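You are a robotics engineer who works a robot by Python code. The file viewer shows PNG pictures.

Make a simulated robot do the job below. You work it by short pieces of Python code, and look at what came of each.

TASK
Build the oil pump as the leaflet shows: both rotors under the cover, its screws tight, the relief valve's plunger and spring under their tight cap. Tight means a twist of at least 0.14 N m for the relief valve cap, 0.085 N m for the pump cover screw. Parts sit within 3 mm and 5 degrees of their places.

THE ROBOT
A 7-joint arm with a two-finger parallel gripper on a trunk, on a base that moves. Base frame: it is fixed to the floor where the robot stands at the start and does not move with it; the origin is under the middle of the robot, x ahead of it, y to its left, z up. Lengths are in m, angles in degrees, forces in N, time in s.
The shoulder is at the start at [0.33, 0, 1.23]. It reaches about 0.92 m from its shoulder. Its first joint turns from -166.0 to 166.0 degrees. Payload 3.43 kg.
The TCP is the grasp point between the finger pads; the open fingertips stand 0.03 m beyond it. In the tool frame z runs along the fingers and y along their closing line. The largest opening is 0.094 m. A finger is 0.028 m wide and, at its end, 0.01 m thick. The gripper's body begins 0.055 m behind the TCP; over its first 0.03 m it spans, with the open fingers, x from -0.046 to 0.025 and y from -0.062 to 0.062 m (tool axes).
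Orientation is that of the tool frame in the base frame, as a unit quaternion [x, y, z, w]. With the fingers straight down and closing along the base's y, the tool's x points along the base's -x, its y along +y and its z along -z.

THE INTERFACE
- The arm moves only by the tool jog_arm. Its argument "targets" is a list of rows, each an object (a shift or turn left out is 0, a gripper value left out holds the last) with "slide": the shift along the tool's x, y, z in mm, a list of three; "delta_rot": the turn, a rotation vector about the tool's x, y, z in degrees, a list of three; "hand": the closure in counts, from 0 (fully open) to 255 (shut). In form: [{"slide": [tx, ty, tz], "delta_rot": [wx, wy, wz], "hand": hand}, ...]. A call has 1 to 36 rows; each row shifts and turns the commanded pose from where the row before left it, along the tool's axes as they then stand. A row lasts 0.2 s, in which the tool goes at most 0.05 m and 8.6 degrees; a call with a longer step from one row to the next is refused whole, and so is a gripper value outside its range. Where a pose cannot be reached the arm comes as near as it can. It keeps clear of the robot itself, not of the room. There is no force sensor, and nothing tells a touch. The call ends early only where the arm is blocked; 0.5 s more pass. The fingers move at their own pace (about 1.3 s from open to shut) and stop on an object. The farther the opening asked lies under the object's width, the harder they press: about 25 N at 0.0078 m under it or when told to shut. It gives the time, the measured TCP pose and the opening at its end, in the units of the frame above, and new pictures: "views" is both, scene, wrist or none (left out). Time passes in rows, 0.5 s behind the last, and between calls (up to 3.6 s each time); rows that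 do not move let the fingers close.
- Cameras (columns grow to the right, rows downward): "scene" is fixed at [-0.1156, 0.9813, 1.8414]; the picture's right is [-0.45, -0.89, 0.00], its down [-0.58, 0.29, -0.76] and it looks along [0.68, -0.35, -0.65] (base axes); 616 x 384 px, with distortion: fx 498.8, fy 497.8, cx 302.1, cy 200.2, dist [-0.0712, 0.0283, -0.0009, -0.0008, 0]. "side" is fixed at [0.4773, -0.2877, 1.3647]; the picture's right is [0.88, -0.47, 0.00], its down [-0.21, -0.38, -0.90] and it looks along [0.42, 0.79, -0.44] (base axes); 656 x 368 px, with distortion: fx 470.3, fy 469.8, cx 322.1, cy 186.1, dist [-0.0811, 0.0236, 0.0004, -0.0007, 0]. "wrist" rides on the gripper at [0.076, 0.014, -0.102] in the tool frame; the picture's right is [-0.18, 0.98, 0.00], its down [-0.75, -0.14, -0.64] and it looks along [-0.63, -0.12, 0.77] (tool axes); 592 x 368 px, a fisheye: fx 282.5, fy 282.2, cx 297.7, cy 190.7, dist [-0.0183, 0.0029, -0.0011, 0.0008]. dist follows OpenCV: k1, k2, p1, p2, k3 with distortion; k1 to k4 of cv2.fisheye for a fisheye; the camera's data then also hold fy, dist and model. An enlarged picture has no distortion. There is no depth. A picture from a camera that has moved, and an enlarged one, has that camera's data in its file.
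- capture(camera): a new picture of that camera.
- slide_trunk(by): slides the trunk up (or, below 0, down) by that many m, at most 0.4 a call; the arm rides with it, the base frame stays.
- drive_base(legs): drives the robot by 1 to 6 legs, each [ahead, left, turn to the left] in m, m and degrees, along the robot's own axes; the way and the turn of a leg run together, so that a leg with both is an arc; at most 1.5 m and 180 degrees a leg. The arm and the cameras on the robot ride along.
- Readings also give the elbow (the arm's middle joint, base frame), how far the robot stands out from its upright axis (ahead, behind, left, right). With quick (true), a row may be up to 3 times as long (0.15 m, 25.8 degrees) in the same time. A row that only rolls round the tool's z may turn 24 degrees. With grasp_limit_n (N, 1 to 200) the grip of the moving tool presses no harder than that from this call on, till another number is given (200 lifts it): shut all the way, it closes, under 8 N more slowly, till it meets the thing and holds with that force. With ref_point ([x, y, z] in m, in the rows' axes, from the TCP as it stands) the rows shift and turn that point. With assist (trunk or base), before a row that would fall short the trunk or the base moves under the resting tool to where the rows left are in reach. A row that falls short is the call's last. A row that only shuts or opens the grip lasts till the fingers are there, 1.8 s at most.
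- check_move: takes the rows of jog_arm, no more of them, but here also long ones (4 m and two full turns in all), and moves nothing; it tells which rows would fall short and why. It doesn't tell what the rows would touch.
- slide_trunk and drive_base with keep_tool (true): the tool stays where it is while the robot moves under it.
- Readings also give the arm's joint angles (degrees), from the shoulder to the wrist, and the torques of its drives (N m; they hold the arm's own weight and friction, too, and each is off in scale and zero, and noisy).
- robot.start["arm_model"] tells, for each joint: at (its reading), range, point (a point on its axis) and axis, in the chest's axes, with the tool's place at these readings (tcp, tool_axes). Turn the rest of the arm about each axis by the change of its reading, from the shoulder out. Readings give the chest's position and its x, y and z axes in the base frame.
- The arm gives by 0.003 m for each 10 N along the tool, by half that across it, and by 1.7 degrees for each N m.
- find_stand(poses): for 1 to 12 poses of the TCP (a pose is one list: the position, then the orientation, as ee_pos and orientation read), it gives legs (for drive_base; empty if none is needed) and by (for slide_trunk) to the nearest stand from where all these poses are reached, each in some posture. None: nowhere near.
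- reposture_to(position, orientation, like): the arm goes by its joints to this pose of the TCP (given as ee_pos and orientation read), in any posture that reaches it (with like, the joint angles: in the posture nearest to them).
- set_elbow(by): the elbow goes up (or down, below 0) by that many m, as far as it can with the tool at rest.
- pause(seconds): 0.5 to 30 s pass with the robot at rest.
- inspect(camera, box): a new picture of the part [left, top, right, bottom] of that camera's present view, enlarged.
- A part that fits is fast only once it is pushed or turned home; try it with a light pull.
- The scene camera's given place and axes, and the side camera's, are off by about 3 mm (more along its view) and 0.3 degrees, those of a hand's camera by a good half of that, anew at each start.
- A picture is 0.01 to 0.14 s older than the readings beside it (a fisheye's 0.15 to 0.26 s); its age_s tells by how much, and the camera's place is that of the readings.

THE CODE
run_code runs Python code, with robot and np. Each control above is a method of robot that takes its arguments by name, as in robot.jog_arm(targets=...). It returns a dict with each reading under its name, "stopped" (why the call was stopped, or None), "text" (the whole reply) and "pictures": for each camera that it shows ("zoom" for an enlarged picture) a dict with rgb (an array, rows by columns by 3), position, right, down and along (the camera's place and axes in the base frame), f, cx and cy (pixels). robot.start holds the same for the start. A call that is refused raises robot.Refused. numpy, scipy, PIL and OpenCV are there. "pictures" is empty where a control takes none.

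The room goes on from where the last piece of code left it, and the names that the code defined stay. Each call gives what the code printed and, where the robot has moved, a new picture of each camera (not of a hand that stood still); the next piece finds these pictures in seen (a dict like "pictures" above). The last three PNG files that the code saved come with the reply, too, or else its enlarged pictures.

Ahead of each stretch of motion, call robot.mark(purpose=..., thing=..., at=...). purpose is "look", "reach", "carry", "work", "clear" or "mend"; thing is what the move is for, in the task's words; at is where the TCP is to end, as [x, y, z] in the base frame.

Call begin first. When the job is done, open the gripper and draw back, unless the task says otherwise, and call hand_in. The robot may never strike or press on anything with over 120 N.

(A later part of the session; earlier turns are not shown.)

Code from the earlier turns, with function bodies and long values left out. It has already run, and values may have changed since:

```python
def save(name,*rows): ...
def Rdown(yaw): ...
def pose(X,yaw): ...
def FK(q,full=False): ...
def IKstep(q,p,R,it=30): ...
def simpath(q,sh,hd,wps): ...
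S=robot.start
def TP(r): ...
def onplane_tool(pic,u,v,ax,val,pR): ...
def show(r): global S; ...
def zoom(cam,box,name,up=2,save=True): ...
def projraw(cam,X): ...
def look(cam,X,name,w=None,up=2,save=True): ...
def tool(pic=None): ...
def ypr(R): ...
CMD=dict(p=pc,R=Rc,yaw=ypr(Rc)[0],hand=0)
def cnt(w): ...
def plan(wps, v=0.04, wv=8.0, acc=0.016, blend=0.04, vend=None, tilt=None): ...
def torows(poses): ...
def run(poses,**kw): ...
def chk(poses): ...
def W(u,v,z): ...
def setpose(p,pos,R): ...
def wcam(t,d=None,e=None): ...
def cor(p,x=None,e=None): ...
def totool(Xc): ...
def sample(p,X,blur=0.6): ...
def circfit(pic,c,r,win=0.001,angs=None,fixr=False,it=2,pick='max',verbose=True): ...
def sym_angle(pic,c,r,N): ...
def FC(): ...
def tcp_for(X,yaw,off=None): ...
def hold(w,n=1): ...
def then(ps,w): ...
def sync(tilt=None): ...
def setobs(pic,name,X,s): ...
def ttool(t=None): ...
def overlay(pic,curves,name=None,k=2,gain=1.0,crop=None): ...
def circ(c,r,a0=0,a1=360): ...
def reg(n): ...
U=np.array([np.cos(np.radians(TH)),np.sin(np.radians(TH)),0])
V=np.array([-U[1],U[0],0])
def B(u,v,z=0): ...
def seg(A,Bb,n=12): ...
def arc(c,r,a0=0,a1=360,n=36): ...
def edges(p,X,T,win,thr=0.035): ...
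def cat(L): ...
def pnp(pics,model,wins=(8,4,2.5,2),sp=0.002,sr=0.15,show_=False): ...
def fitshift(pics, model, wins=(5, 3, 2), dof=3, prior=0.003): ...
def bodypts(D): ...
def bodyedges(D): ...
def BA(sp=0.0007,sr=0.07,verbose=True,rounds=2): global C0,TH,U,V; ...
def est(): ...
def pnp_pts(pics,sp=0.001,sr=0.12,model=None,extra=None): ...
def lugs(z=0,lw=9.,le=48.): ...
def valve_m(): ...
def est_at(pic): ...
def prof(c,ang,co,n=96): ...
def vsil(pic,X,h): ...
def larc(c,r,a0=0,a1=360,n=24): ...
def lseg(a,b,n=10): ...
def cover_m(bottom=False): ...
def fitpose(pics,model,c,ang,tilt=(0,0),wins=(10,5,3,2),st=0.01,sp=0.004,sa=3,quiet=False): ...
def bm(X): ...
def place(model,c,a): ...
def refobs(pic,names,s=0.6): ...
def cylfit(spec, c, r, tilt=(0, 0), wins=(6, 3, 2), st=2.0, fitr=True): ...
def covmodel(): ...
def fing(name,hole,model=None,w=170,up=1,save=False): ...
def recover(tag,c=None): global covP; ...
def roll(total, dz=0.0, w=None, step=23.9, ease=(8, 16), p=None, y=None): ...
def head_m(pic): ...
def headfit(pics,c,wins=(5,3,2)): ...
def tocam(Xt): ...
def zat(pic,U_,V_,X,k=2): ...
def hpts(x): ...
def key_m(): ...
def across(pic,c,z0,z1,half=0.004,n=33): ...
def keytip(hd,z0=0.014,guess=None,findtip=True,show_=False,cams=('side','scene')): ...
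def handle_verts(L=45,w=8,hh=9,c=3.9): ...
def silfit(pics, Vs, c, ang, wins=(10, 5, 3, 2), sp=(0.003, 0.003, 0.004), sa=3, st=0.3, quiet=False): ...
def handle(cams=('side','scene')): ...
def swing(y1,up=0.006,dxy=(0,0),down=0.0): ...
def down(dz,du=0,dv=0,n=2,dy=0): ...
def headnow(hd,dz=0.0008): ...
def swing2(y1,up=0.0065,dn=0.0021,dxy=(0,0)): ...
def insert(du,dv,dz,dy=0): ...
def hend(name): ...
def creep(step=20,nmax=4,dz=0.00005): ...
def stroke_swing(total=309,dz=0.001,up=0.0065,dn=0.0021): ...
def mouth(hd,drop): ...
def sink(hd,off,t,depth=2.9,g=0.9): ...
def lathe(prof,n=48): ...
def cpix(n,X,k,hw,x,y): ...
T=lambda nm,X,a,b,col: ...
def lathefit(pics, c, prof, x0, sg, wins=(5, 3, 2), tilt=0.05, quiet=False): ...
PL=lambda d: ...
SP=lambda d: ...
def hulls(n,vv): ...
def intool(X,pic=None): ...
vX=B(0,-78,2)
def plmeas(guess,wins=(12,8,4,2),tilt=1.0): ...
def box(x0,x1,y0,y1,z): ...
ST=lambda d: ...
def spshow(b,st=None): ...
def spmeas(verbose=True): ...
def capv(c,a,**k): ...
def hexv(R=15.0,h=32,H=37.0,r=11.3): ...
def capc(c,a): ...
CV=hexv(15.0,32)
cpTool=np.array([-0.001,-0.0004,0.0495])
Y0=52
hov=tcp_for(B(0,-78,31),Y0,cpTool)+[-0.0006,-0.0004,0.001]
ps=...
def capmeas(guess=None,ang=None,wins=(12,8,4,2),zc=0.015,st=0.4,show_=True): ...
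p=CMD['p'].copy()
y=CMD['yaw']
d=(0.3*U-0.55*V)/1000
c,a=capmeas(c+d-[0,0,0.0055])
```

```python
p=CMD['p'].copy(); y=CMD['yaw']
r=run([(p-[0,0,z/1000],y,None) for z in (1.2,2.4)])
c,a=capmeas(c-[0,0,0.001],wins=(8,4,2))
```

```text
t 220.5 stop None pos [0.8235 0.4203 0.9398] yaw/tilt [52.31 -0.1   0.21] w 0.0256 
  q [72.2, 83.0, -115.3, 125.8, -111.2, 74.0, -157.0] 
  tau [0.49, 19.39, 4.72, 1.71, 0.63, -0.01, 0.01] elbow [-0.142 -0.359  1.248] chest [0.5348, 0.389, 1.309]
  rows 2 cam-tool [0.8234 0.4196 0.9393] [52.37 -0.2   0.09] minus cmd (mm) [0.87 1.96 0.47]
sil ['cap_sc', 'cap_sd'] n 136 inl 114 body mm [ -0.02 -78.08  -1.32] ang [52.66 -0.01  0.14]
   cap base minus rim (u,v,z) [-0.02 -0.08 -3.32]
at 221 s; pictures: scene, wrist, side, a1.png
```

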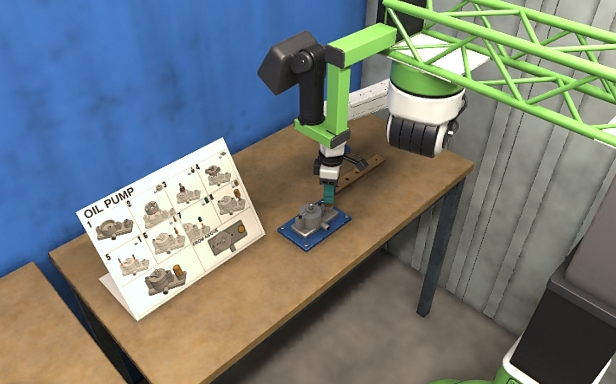

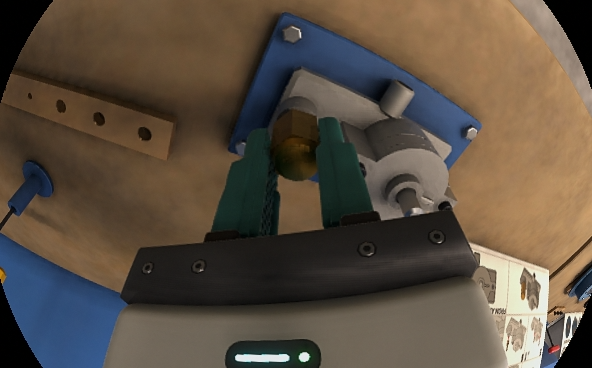

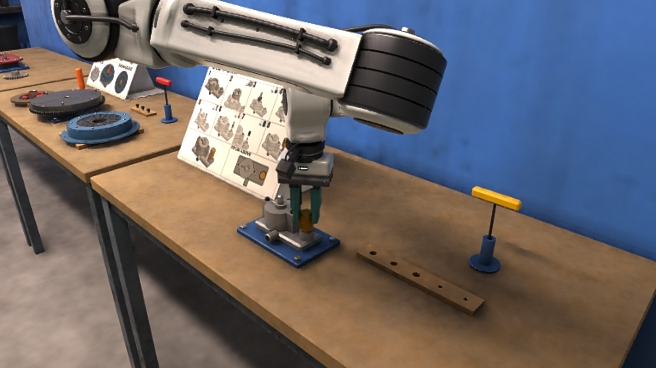

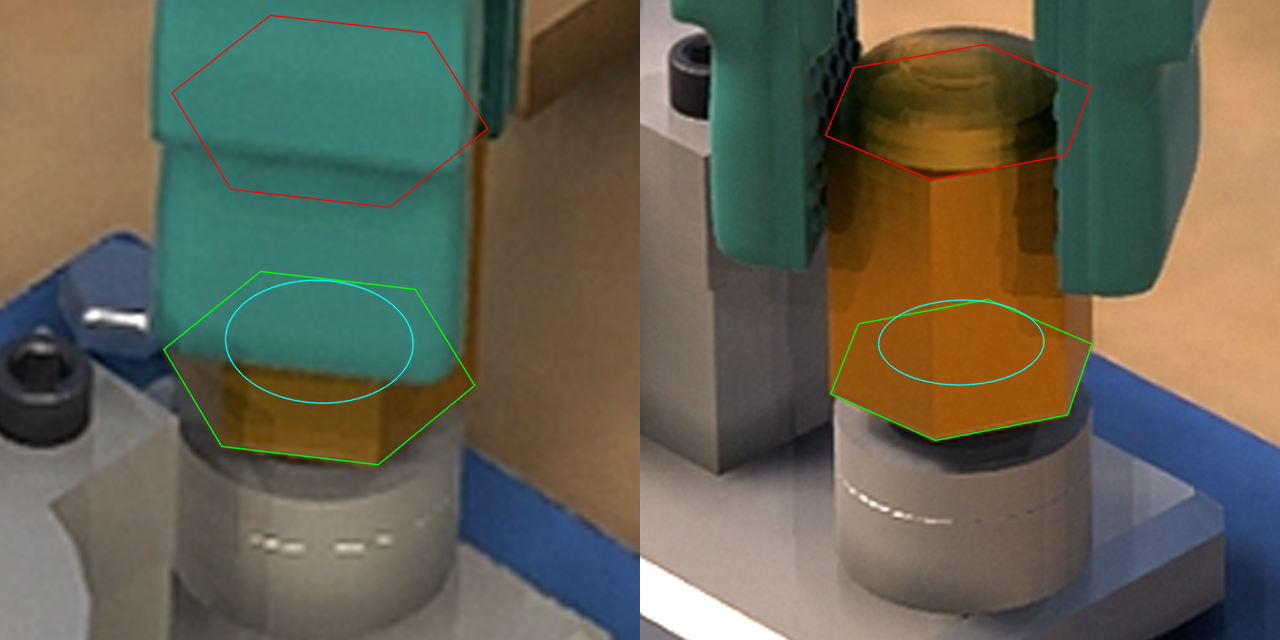

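```python
def rollc(total,dz=0.0,off=(-0.0009,-0.0003),w=None,p=None,y=None,**k):
    p=CMD['p'] if p is None else p; y=CMD['yaw'] if y is None else y
    o=np.r_[off,0]; o0=Rdown(y).as_matrix()@o
    return [(X+o0-Rdown(yy).as_matrix()@o,yy,ww) for X,yy,ww in roll(total,dz,w,p=p,y=y,**k)]
chk(rollc(335,0.001))
try:
    r=run(rollc(180,0.0))
except robot.Refused as e: print(e)
c,a=capmeas(c-[0,0,0.0008],wins=(8,4,2))
```

```text
17 every row is in reach
t 222.9 stop None pos [0.8241 0.4207 0.9375] yaw/tilt [-127.79    0.21    0.1 ] w 0.0256 
  q [83.1, 59.4, -102.3, 126.7, -121.6, 98.9, 9.3] 
  tau [2.14, 17.98, 5.45, 3.06, 0.11, 0.56, -0.05] elbow [-0.215 -0.328  1.115] chest [0.534, 0.3891, 1.3078]
  rows 10 cam-tool [0.8249 0.4198 0.9391] [-127.78    0.06   -0.11] minus cmd (mm) [0.79 1.09 0.18]
sil ['cap_sc', 'cap_sd'] n 66 inl 50 body mm [ -0.05 -77.98  -1.97] ang [-127.31   -0.05   -0.17]
   cap base minus rim (u,v,z) [-0.05  0.02 -3.97]
at 223 s; pictures: scene, wrist, side, a1.png
```

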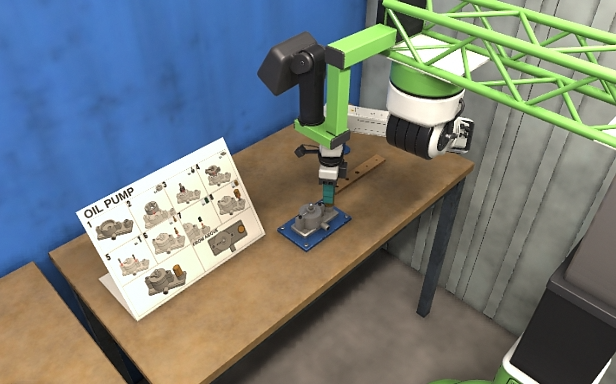

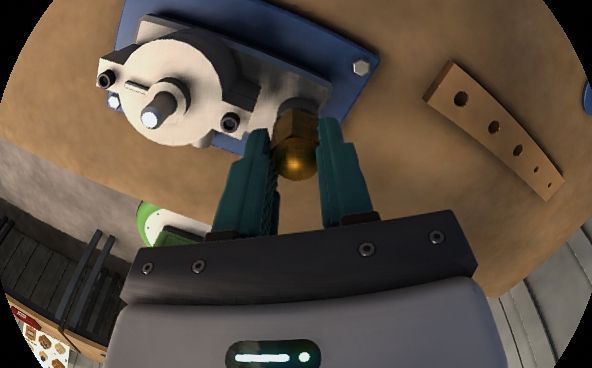

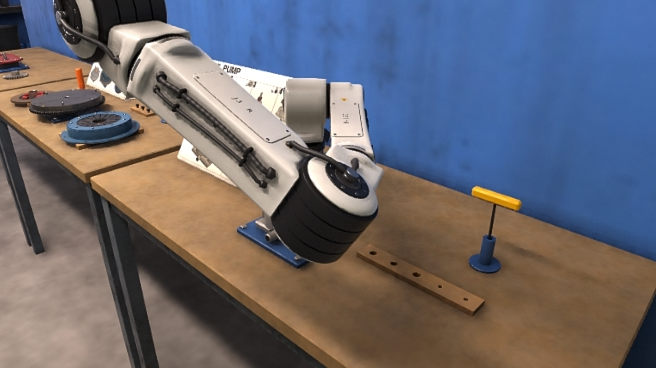

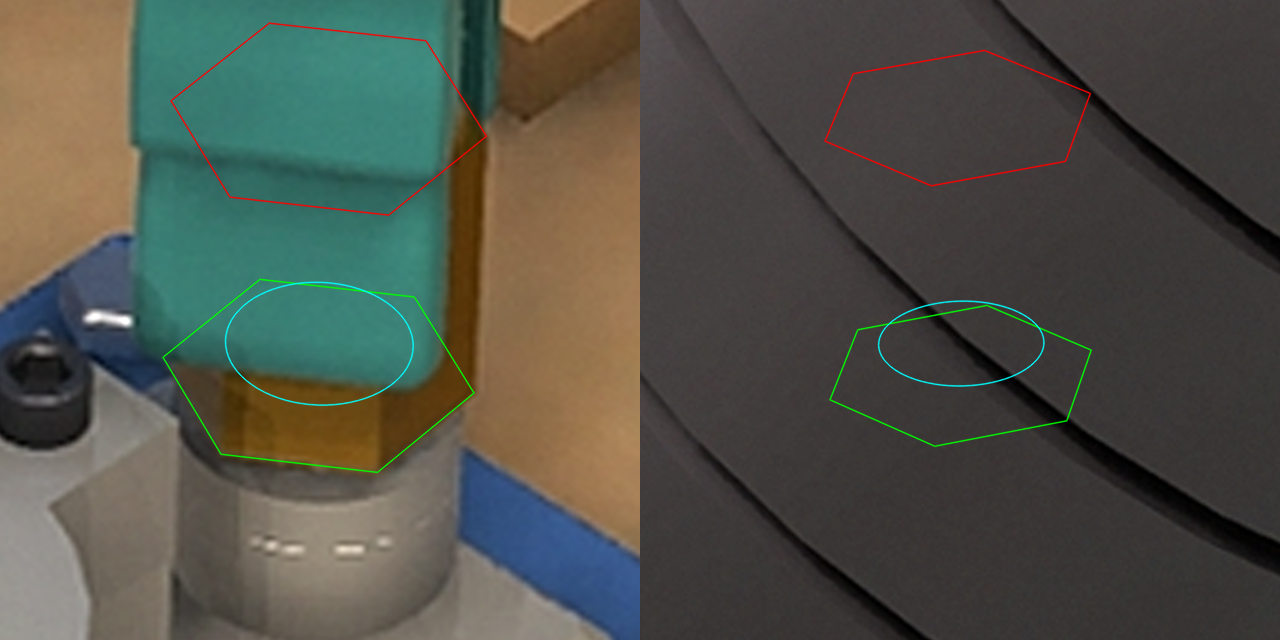

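```python
def capz(z,ang,cams=('scene',),wins=(6,3,2),show_=True):
    g=B(0,-78,z); L=[]
    for cam in cams: n='cap_'+cam[:2]; look(cam,B(0,-78,8),n,save=False); L.append(n)
    c,a=silfit(L,CV,g,ang,wins=wins,sp=(0.00003,0.00003,0.002),st=0.02)
    if show_: save('a1',[overlay(n,capc(c,a)[:2]+[arc(B(0,-78,-6),0.0135)[0]],k=6 if n=='cap_sc' else 3,gain=1.8,crop=(B(0,-78,8),330)) for n in L])
    return bm(c)[2],a[0]
print(capz(-2.0,-127.3))
print(robot.start['arm_model'])
ps=rollc(150,0.0003); chk(ps)
```

```text
sil ['cap_sc'] n 43 inl 43 body mm [ -0.01 -78.01  -2.06] ang [-126.67    0.     -0.  ]
(np.float64(-2.0580817420079445), np.float64(-126.674109010121))
{'at': [-8.98, 106.93, -64.38, 91.75, -70.6, 113.85, -71.27], 'range': [[-164.0, 164.0], [-66.0, 124.0], [-147.0, 147.0], [2.0, 147.0], [-164.0, 164.0], [-115.0, 115.0], [-172.0, 172.0]], 'point': [[-0.0001, -0.0001, 0.1001], [-0.0001, -0.0001, 0.0001], [0.105, 0.0166, 0.0326], [0.3405, 0.088, 0.1237], [0.3447, 0.1858, 0.1777], [0.2177, 0.3588, 0.2682], [0.2177, 0.3588, 0.1982]], 'axis': [[0.0001, 0.0001, -1.0], [0.1562, -0.9877, 0.0], [0.9449, 0.1494, 0.2912], [-0.1918, -0.4682, 0.8626], [-0.2939, 0.866, 0.4046], [-0.9469, -0.3214, 0.0001], [-0.0002, 0.0003, -1.0]], 'slides': [False, False, False, False, False, False, False], 'tcp': [0.2177, 0.3588, 0.0632], 'tool_axes': [[-1.0, -0.0003, 0.0002], [-0.0003, 1.0, 0.0003], [-0.0002, 0.0003, -1.0]]}
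9 every row is in reach
at 223 s; pictures: scene, wrist, side, a1.png
```

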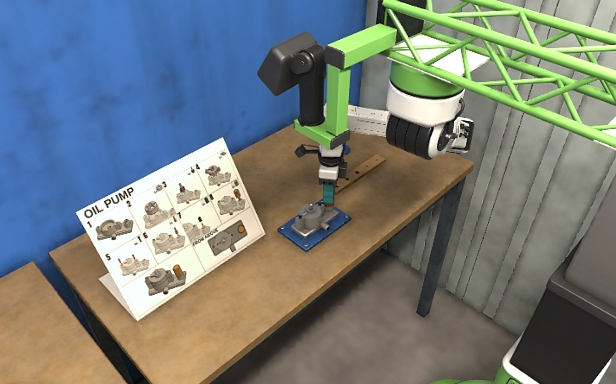

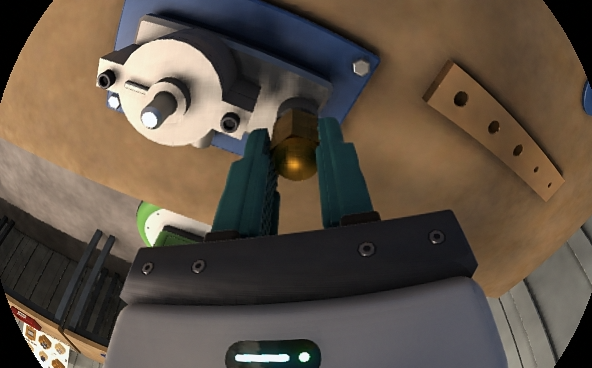

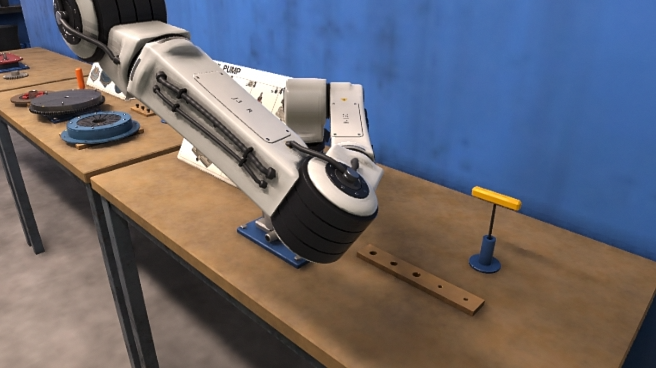

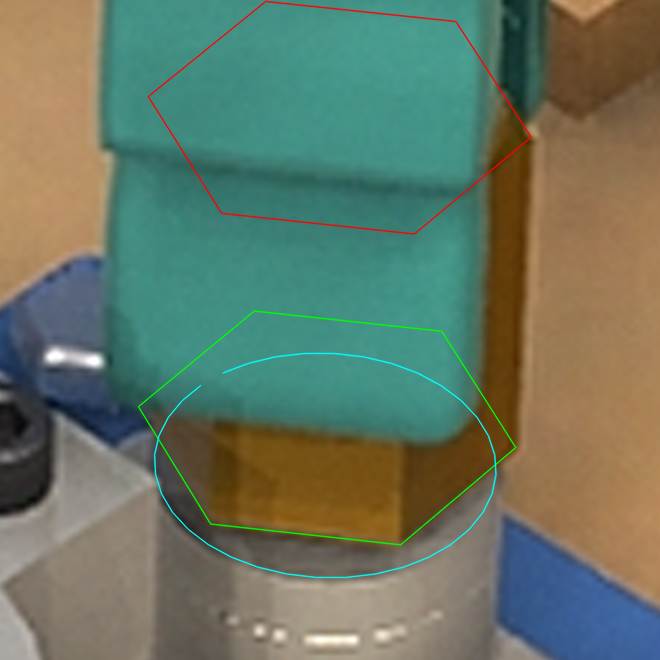

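```python
r=run(rollc(140,0.0))
print(capz(-2.65,-267))
```

```text
t 224.9 stop None pos [0.824  0.4182 0.938 ] yaw/tilt [92.11  0.08 -0.08] w 0.0256 
  q [85.3, 54.8, -100.5, 127.0, -124.5, 103.2, 146.0] 
  tau [1.32, 15.62, 5.0, 3.99, 0.97, 0.0, -0.13] elbow [-0.225 -0.313  1.088] chest [0.5342, 0.3878, 1.3083]
  rows 8 cam-tool [0.8238 0.4179 0.9382] [92.27 -0.03  0.  ] minus cmd (mm) [ 0.74  0.66 -0.64]
sil ['cap_sc'] n 39 inl 34 body mm [ -0.01 -78.01  -2.66] ang [-268.42   -0.     -0.  ]
(np.float64(-2.6619782444932127), np.float64(-268.4186000464164))
at 225 s; pictures: scene, wrist, side, a1.png
```

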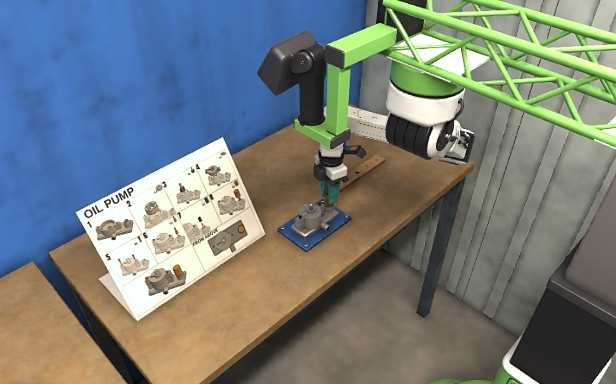

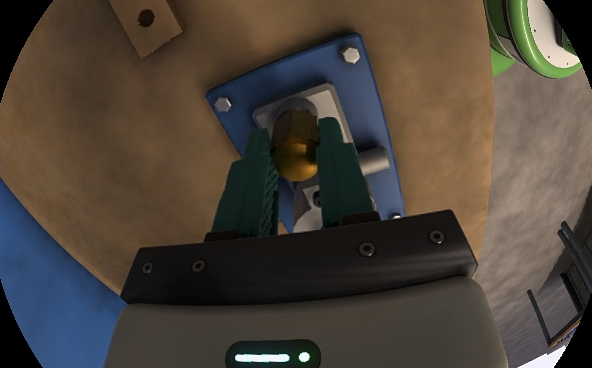

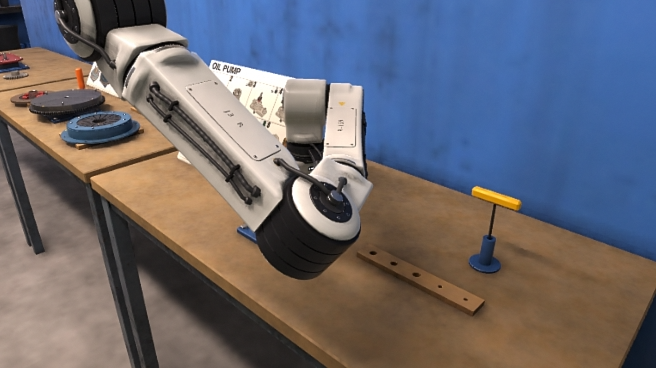

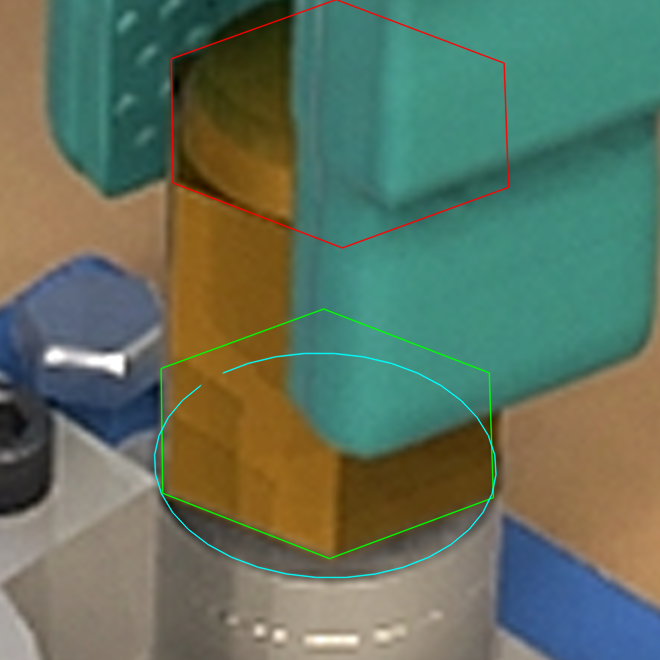

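```python
VC=np.array([0.8235,0.4185])
def reswing(back=300,up=0.009,dn=0.005,w=0.036,xy=None):
    p=CMD['p'].copy(); y=CMD['yaw']; xy=VC if xy is None else xy
    q=np.r_[xy,p[2]+up]
    ps=[(p,y,w),(p+(q-p)*0.45,y+3,w),(q,y+11,w)]
    rest=back-11-9; m_=int(np.ceil((rest-32)/23.9)); st=np.r_[16,np.full(m_,(rest-32)/m_),16]
    ps+=[(q,yy,w) for yy in y+11+np.cumsum(st)]
    ps+=[(q-[0,0,dn*0.5],y+back-2,w),(q-[0,0,dn],y+back,w)]
    return ps
print(CMD['p'])
ps=reswing(300.4); chk(ps)
robot.mark(purpose='work',thing='relief valve cap',at=[float(a) for a in ps[-1][0]])
r=run(ps)
def toolfit(zc,ang):
    # the tool's place from the hand camera's view of cover, screws and cap
    look('wrist',B(0,-78,15),'cap_w',save=False); look('wrist',B(0,0,17),'c_w',w=170,save=False)
    cc=capc(B(0,-78,zc),[ang,0,0]); top=cc[1]
    mod=[arc(B(0,-39.1,22.8),0.0048,0,360,24),arc(B(0,39.1,22.9),0.0048,0,360,24)]+covmodel()
    d=fitshift(['c_w'],mod,wins=(12,8,4,2))
    cW,cAW=silfit(['cap_w'],CV,B(0,-78,zc)+d,ang,wins=(12,8,4,2),sp=(0.002,0.002,0.0002),st=0.1)
    t=intool(cW); t2=intool(B(0,-78,zc)+d); print('   cap base in tool',np.round(t*1000,2),np.round(t2*1000,2),'fingertips z',round(zc+t2[2]*1000-29.9,1),'angle to hand',round(cAW[0]-ypr(tool()[1])[0],1))
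    save('a2',overlay('cap_w',capc(cW,cAW),k=1,gain=1.8)); return t,t2
print(capz(-2.66,32,cams=('scene','side'))); t,t2=toolfit(-2.66,32.5)
```

```text
[0.823  0.4173 0.9389]
18 every row is in reach
t 229.2 stop None pos [0.8253 0.4192 0.9432] yaw/tilt [32.41 -0.14  0.08] w 0.0359 
  q [58.5, 102.1, -129.8, 125.6, -104.6, 50.8, -127.2] 
  tau [0.1, 21.89, 5.35, 1.93, 0.98, -0.24, -0.13] elbow [-0.071 -0.322  1.363] chest [0.5346, 0.3883, 1.3074]
  rows 18 cam-tool [0.8245 0.4175 0.9426] [32.45 -0.11 -0.1 ] minus cmd (mm) [ 1.   -0.97 -0.3 ]
sil ['cap_sc', 'cap_si'] n 136 inl 116 body mm [  0.   -78.01  -2.72] ang [32.79 -0.    0.  ]
(np.float64(-2.7234629036422264), np.float64(32.790755333398465))
fit ['c_w'] n 153 inl 90 shift u,v,z mm [-3.25 -2.29  0.29]
sil ['cap_w'] n 266 inl 173 body mm [ -1.94 -80.28  -2.55] ang [30.55  0.06  0.09]
   cap base in tool [ 1.35  0.25 54.34] [ 2.62  0.58 54.16] fingertips z 21.6 angle to hand -1.9
at 229 s; pictures: scene, wrist, side, a1.png, a2.png
```

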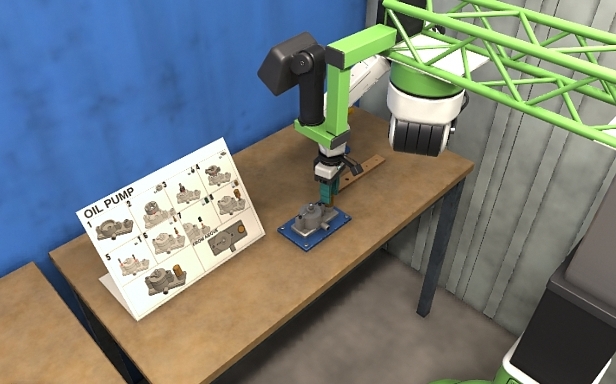

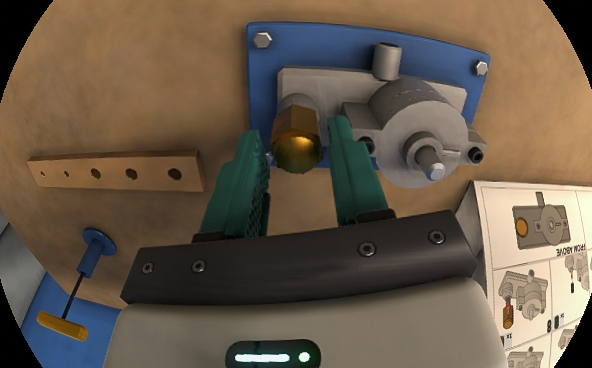

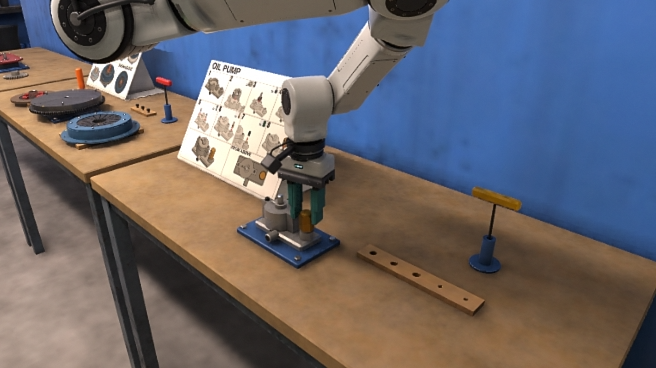

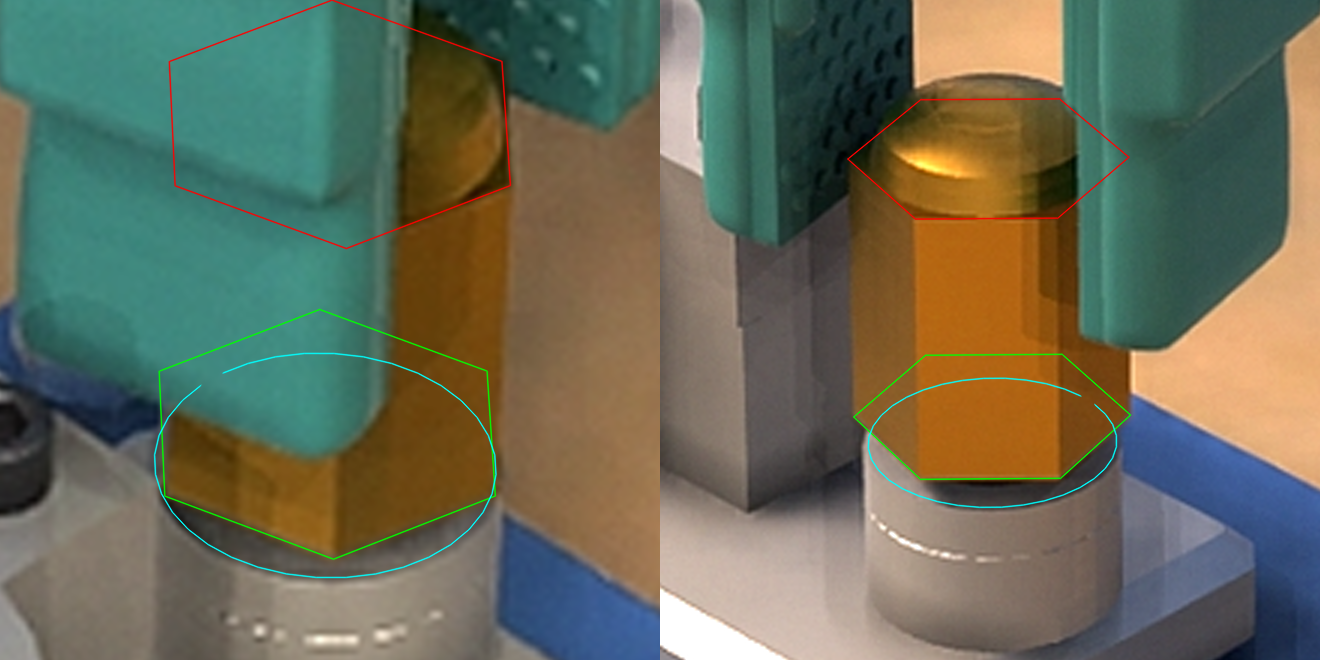

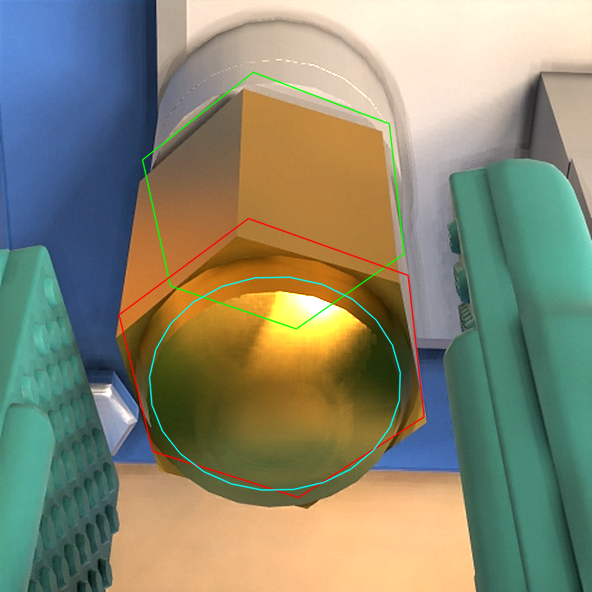

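```python
def capintool(ztool,xy=(-0.0005,-0.0005),ang=None,new=True):
    pt,Rt=tool(); g=pt+Rt@np.r_[xy,ztool]
    if new: look('wrist',g+[0,0,0.018],'cap_w',save=False)
    cW,cAW=silfit(['cap_w'],CV,g,CMD['yaw']+0.4 if ang is None else ang,wins=(10,6,4,2),sp=(0.002,0.002,0.002),st=0.1)
    t=intool(cW); print('   cap base in tool',np.round(t*1000,2),'angle to hand',round((cAW[0]-ypr(Rt)[0]+30)%60-30,1))
    save('a2',overlay('cap_w',capc(cW,cAW),k=1,gain=1.8)); return t
t=capintool(0.054,(-0.0008,-0.0009))
print(np.round(intool(B(0,-78,-2.7))*1000,2), np.round(tool()[1].T@(B(0,-78,-2.7)-np.array(S['ee_pos']))*1000,2))
```

```text
sil ['cap_w'] n 361 inl 298 body mm [ -0.44 -80.26  -2.39] ang [34.38 -0.14  0.04]
   cap base in tool [-0.11 -0.12 54.19] angle to hand 1.9
[-1.11  1.96 54.49] [ 0.47  0.98 55.12]
at 229 s; pictures: a2.png
```

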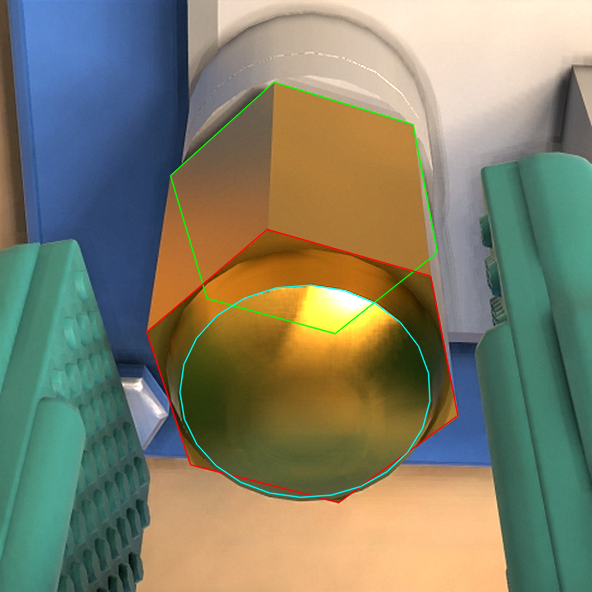

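```python
def capcycle(dn0,total=300,dz=0.00125,off=(-0.0001,-0.0002),up=0.0068,dn=0.0055):
    p=CMD['p'].copy(); y=CMD['yaw']; keep=dict(CMD); q=p-[0,0,dn0]
    ps=([(q,y,None)] if dn0 else [])+[(q,y,0.0)]+rollc(total,dz,off=off,p=q,y=y)
    CMD.update(p=ps[-1][0],yaw=ps[-1][1]); ps2=reswing(300.0,up,dn); CMD.update(keep)
    return ps+ps2
ps=capcycle(0.002); chk(ps)
robot.mark(purpose='work',thing='relief valve cap',at=[float(a) for a in ps[-1][0]])
r=run(ps)
zc,an=capz(-3.95,32.8,cams=('scene','side')); t=capintool(0.0535); print('fingertips z',zc+t[2]*1000-29.9)
```

```text
35 every row is in reach
t 237.3 stop None pos [0.8238 0.4194 0.9392] yaw/tilt [32.74 -0.32  0.27] w 0.0359 
  q [57.8, 102.5, -130.7, 125.3, -104.5, 49.5, -127.3] 
  tau [1.33, 22.56, 5.04, 1.81, 1.01, -0.21, -0.16] elbow [-0.064 -0.318  1.363] chest [0.5358, 0.3893, 1.3071]
  rows 35 cam-tool [0.8232 0.4192 0.9394] [32.69 -0.31  0.27] minus cmd (mm) [-0.27  0.66 -1.47]
sil ['cap_sc', 'cap_si'] n 130 inl 113 body mm [  0.01 -78.01  -3.97] ang [32.88  0.    0.  ]
sil ['cap_w'] n 367 inl 318 body mm [ -0.66 -78.05  -2.92] ang [31.98 -0.02  0.04]
   cap base in tool [-0.48 -0.32 51.6 ] angle to hand -0.7
fingertips z 17.72646410436795
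at 237 s; pictures: scene, wrist, side, a1.png, a2.png
```

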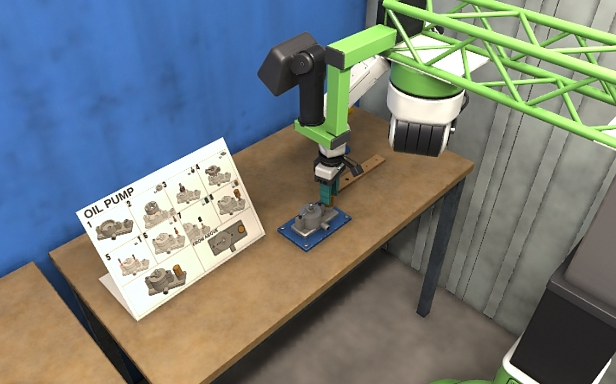

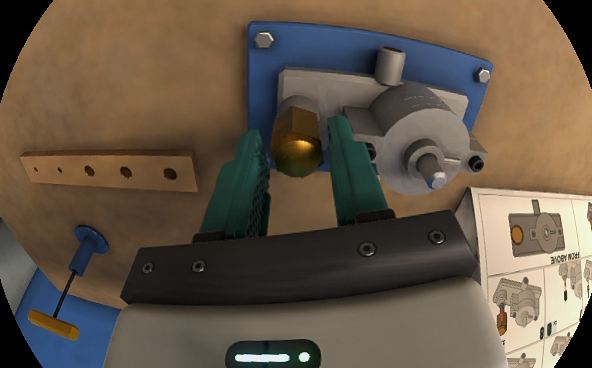

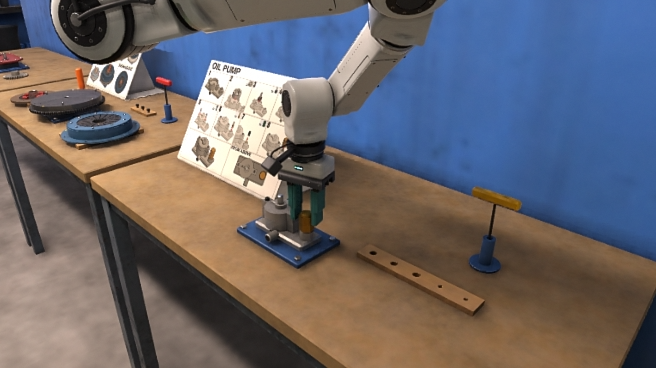

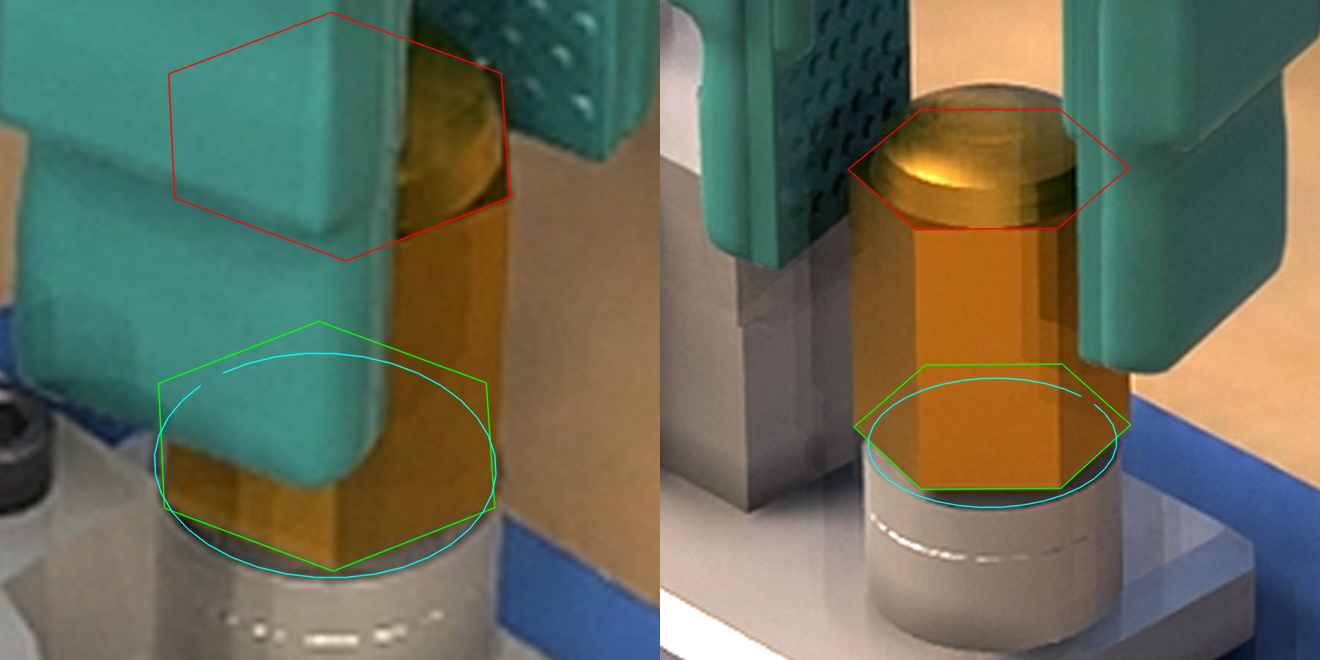

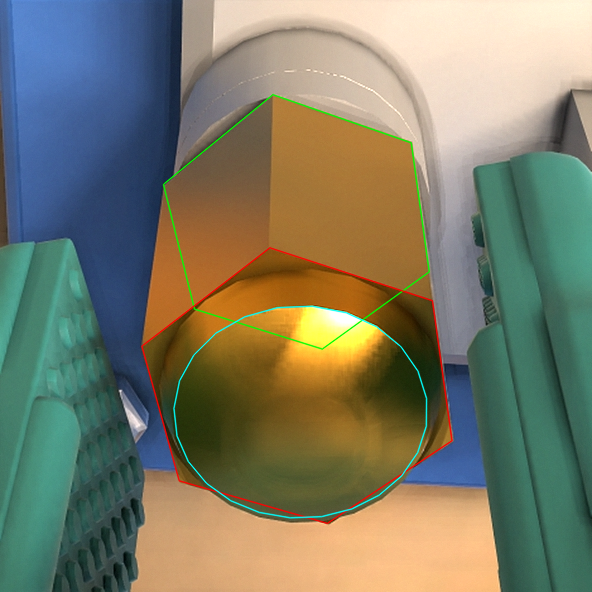

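```python
ps=capcycle(0.0,off=(-0.0004,-0.0002),up=0.0075,dn=0.0062); chk(ps)
robot.mark(purpose='work',thing='relief valve cap',at=[float(a) for a in ps[-1][0]])
r=run(ps,grasp_limit_n=10)
zc,an=capz(-5.2,32.8,cams=('scene','side')); t=capintool(0.0535); print('fingertips z',zc+t[2]*1000-29.9)
```

```text
34 every row is in reach
t 245.7 stop None pos [0.8238 0.4195 0.9393] yaw/tilt [32.77 -0.03  0.11] w 0.036 
  q [57.4, 102.8, -130.9, 125.3, -104.2, 49.4, -127.2] 
  tau [0.02, 22.74, 5.12, 1.89, 1.09, -0.27, -0.13] elbow [-0.064 -0.316  1.365] chest [0.5358, 0.3893, 1.3068]
  rows 34 cam-tool [0.824  0.4199 0.9384] [32.81 -0.09  0.12] minus cmd (mm) [ 0.47  1.39 -2.59]
sil ['cap_sc', 'cap_si'] n 132 inl 94 body mm [  0.   -78.    -5.92] ang [33.51  0.    0.  ]
sil ['cap_w'] n 356 inl 255 body mm [  0.1  -77.    -6.89] ang [33.21  0.17 -0.18]
   cap base in tool [-0.65  0.42 54.5 ] angle to hand 0.4
fingertips z 18.685806794950302
at 246 s; pictures: scene, wrist, side, a1.png, a2.png
```

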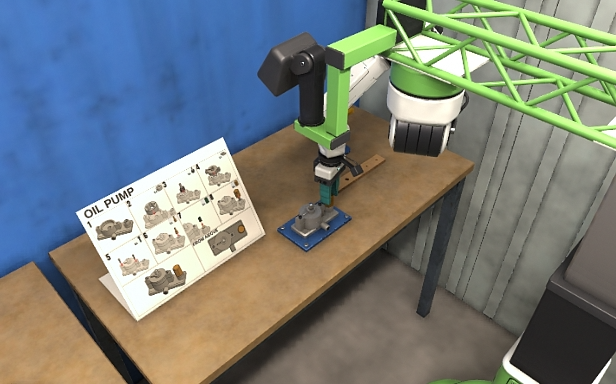

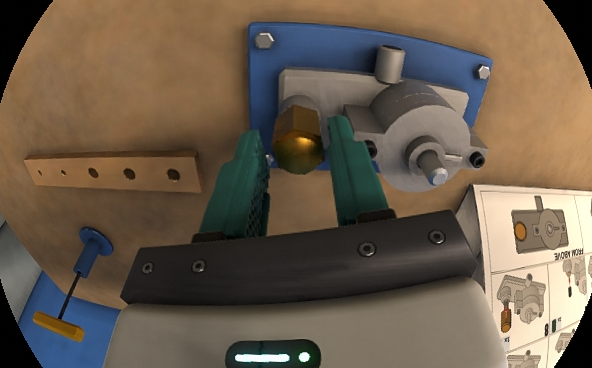

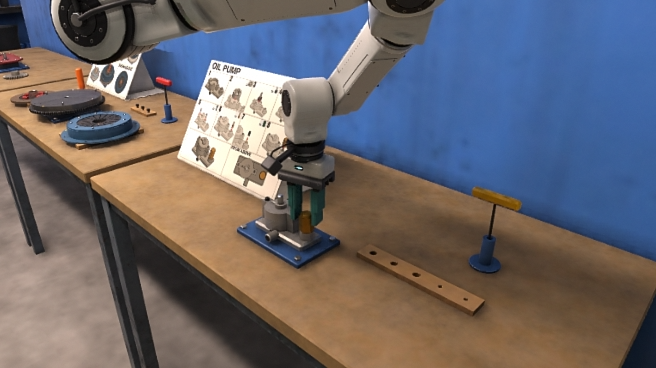

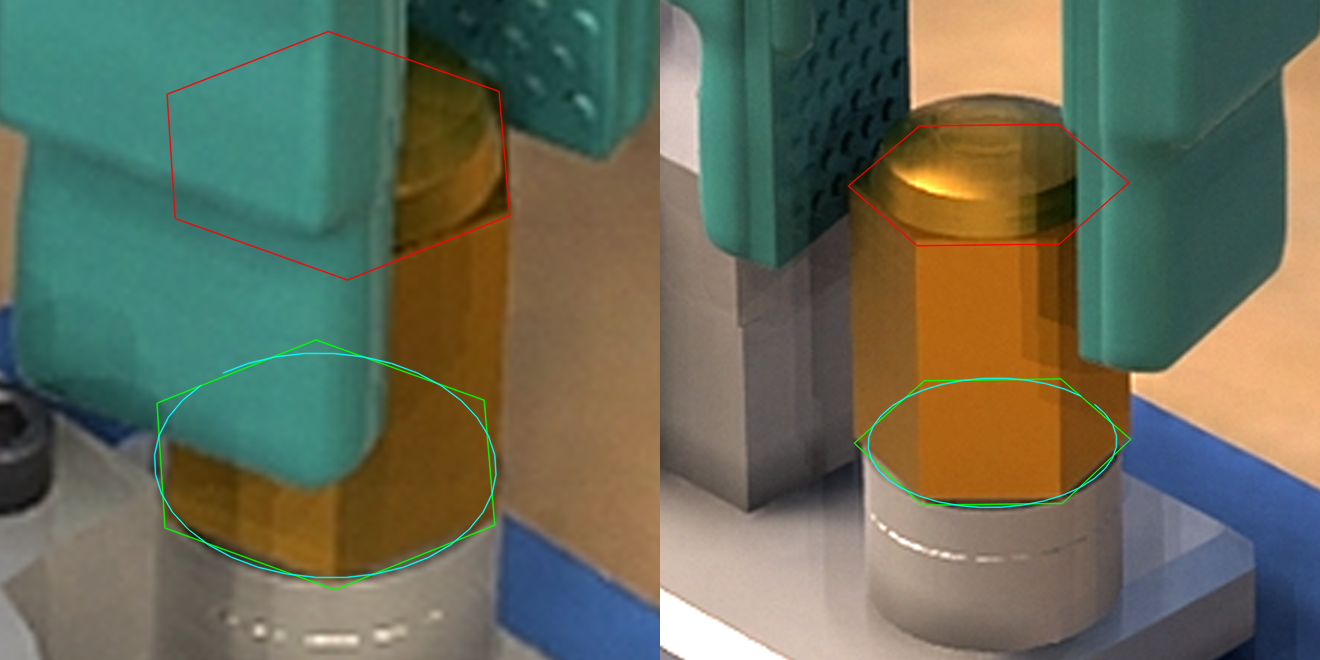

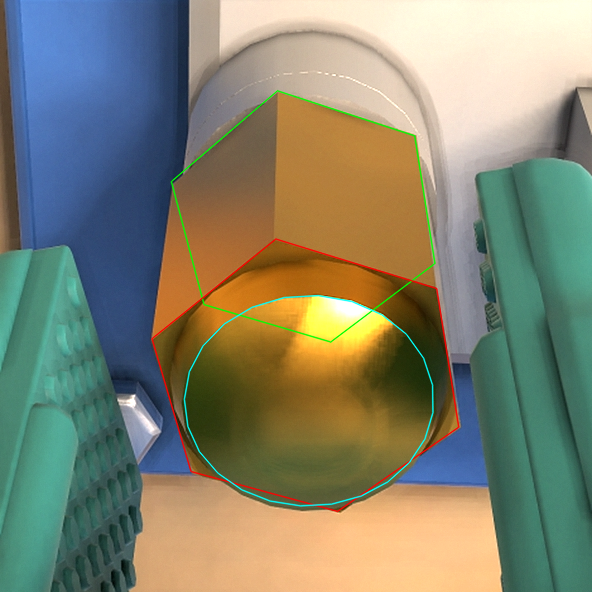

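```python
p=CMD['p'].copy(); y=CMD['yaw']; OFF=(-0.0004,-0.0002)
ps=[(p,y,0.0)]+rollc(160,0.0009,off=OFF)
robot.mark(purpose='work',thing='relief valve cap',at=[float(a) for a in ps[-1][0]])
r=run(ps,grasp_limit_n=10)
def capview(tag='a1'):
    look('scene',B(0,-78,5),'cap_sc',save=False); pt,Rt=tool(); look('wrist',pt+Rt@[0,0,0.035],'cap_w',save=False)
    save(tag,[overlay('cap_sc',[],k=6,gain=1.8,crop=(B(0,-78,5),296)),overlay('cap_w',[],k=1,gain=1.8)])
capview(); t=capintool(0.0535)
```

```text
t 249.2 stop None pos [0.8234 0.4192 0.9377] yaw/tilt [-127.28   -0.05   -0.15] w 0.026 
  q [72.3, 82.5, -115.3, 125.4, -111.2, 74.3, 22.2] 
  tau [1.98, 22.08, 7.89, 1.65, 0.13, -0.09, 0.32] elbow [-0.148 -0.357  1.246] chest [0.5346, 0.3892, 1.3101]
  rows 10 cam-tool [0.8237 0.4194 0.9384] [-127.14   -0.2    -0.22] minus cmd (mm) [-0.64  0.68 -1.65]
sil ['cap_w'] n 334 inl 259 body mm [ -0.97 -77.36  -4.42] ang [-124.89    0.06   -0.13]
   cap base in tool [ 0.52 -0.43 52.07] angle to hand 2.3
at 249 s; pictures: scene, wrist, side, a1.png, a2.png
```

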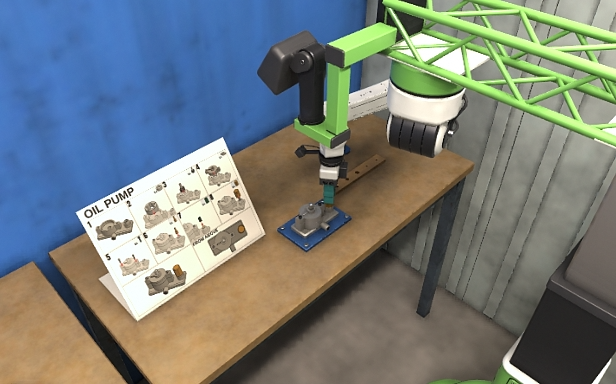

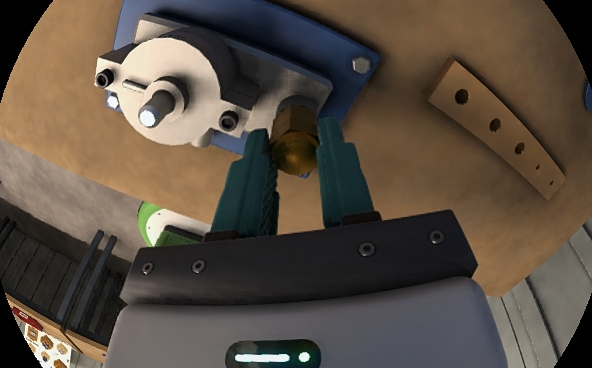

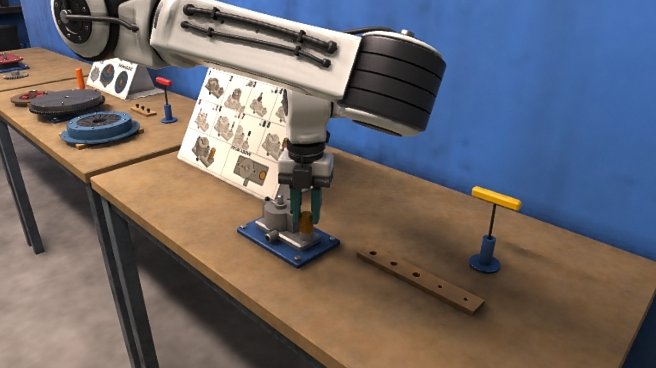

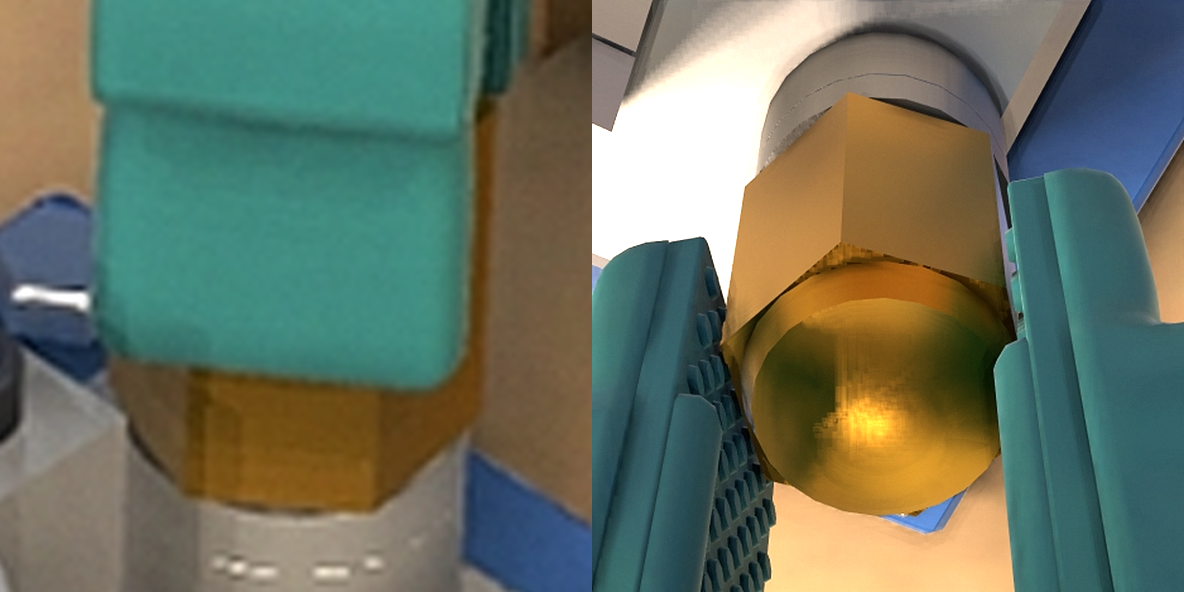

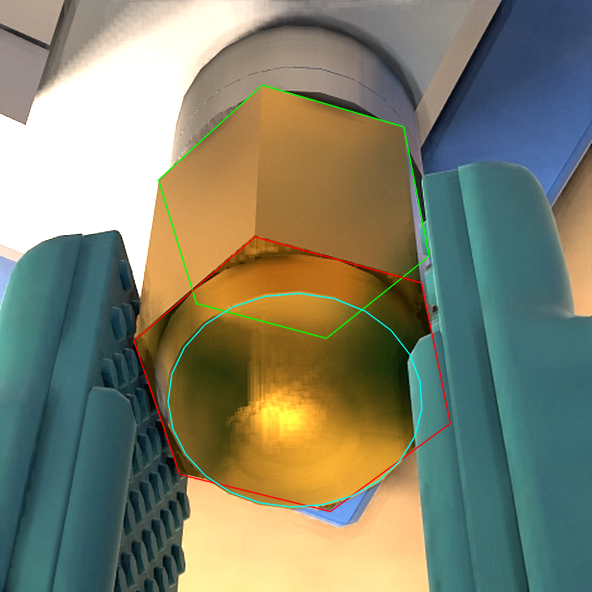

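```python
p=CMD['p'].copy(); y=CMD['yaw']
z0,a0=capz(-5.9,-125,cams=('scene','side'),wins=(3,2))
r=run([(p,y-4,None),(p,y-8,None)])
z1,a1=capz(-5.9,a0-4,cams=('scene','side'),wins=(5,3,2)); t=capintool(0.0525,ang=CMD['yaw']+4)
```

```text
sil ['cap_sc', 'cap_si'] n 142 inl 121 body mm [  0.   -78.02  -5.84] ang [-124.26    0.     -0.  ]
t 250.1 stop None pos [0.8234 0.4194 0.9376] yaw/tilt [-135.23   -0.12   -0.3 ] w 0.0273 
  q [72.9, 81.3, -114.6, 125.3, -111.5, 75.6, 29.5] 
  tau [1.74, 21.85, 7.38, 1.69, 0.27, 0.0, 0.32] elbow [-0.149 -0.361  1.238] chest [0.5346, 0.3892, 1.3101]
  rows 2 cam-tool [0.824  0.4183 0.9385] [-135.08   -0.26   -0.33] minus cmd (mm) [-0.3  -0.39 -1.54]
sil ['cap_sc', 'cap_si'] n 137 inl 111 body mm [ -0.   -78.01  -5.86] ang [-127.52    0.     -0.  ]
sil ['cap_w'] n 338 inl 247 body mm [ -0.91 -78.53  -4.32] ang [-127.7     0.02   -0.12]
   cap base in tool [ 0.5  -0.3  52.07] angle to hand 7.4
at 250 s; pictures: scene, wrist, side, a1.png, a2.png
```

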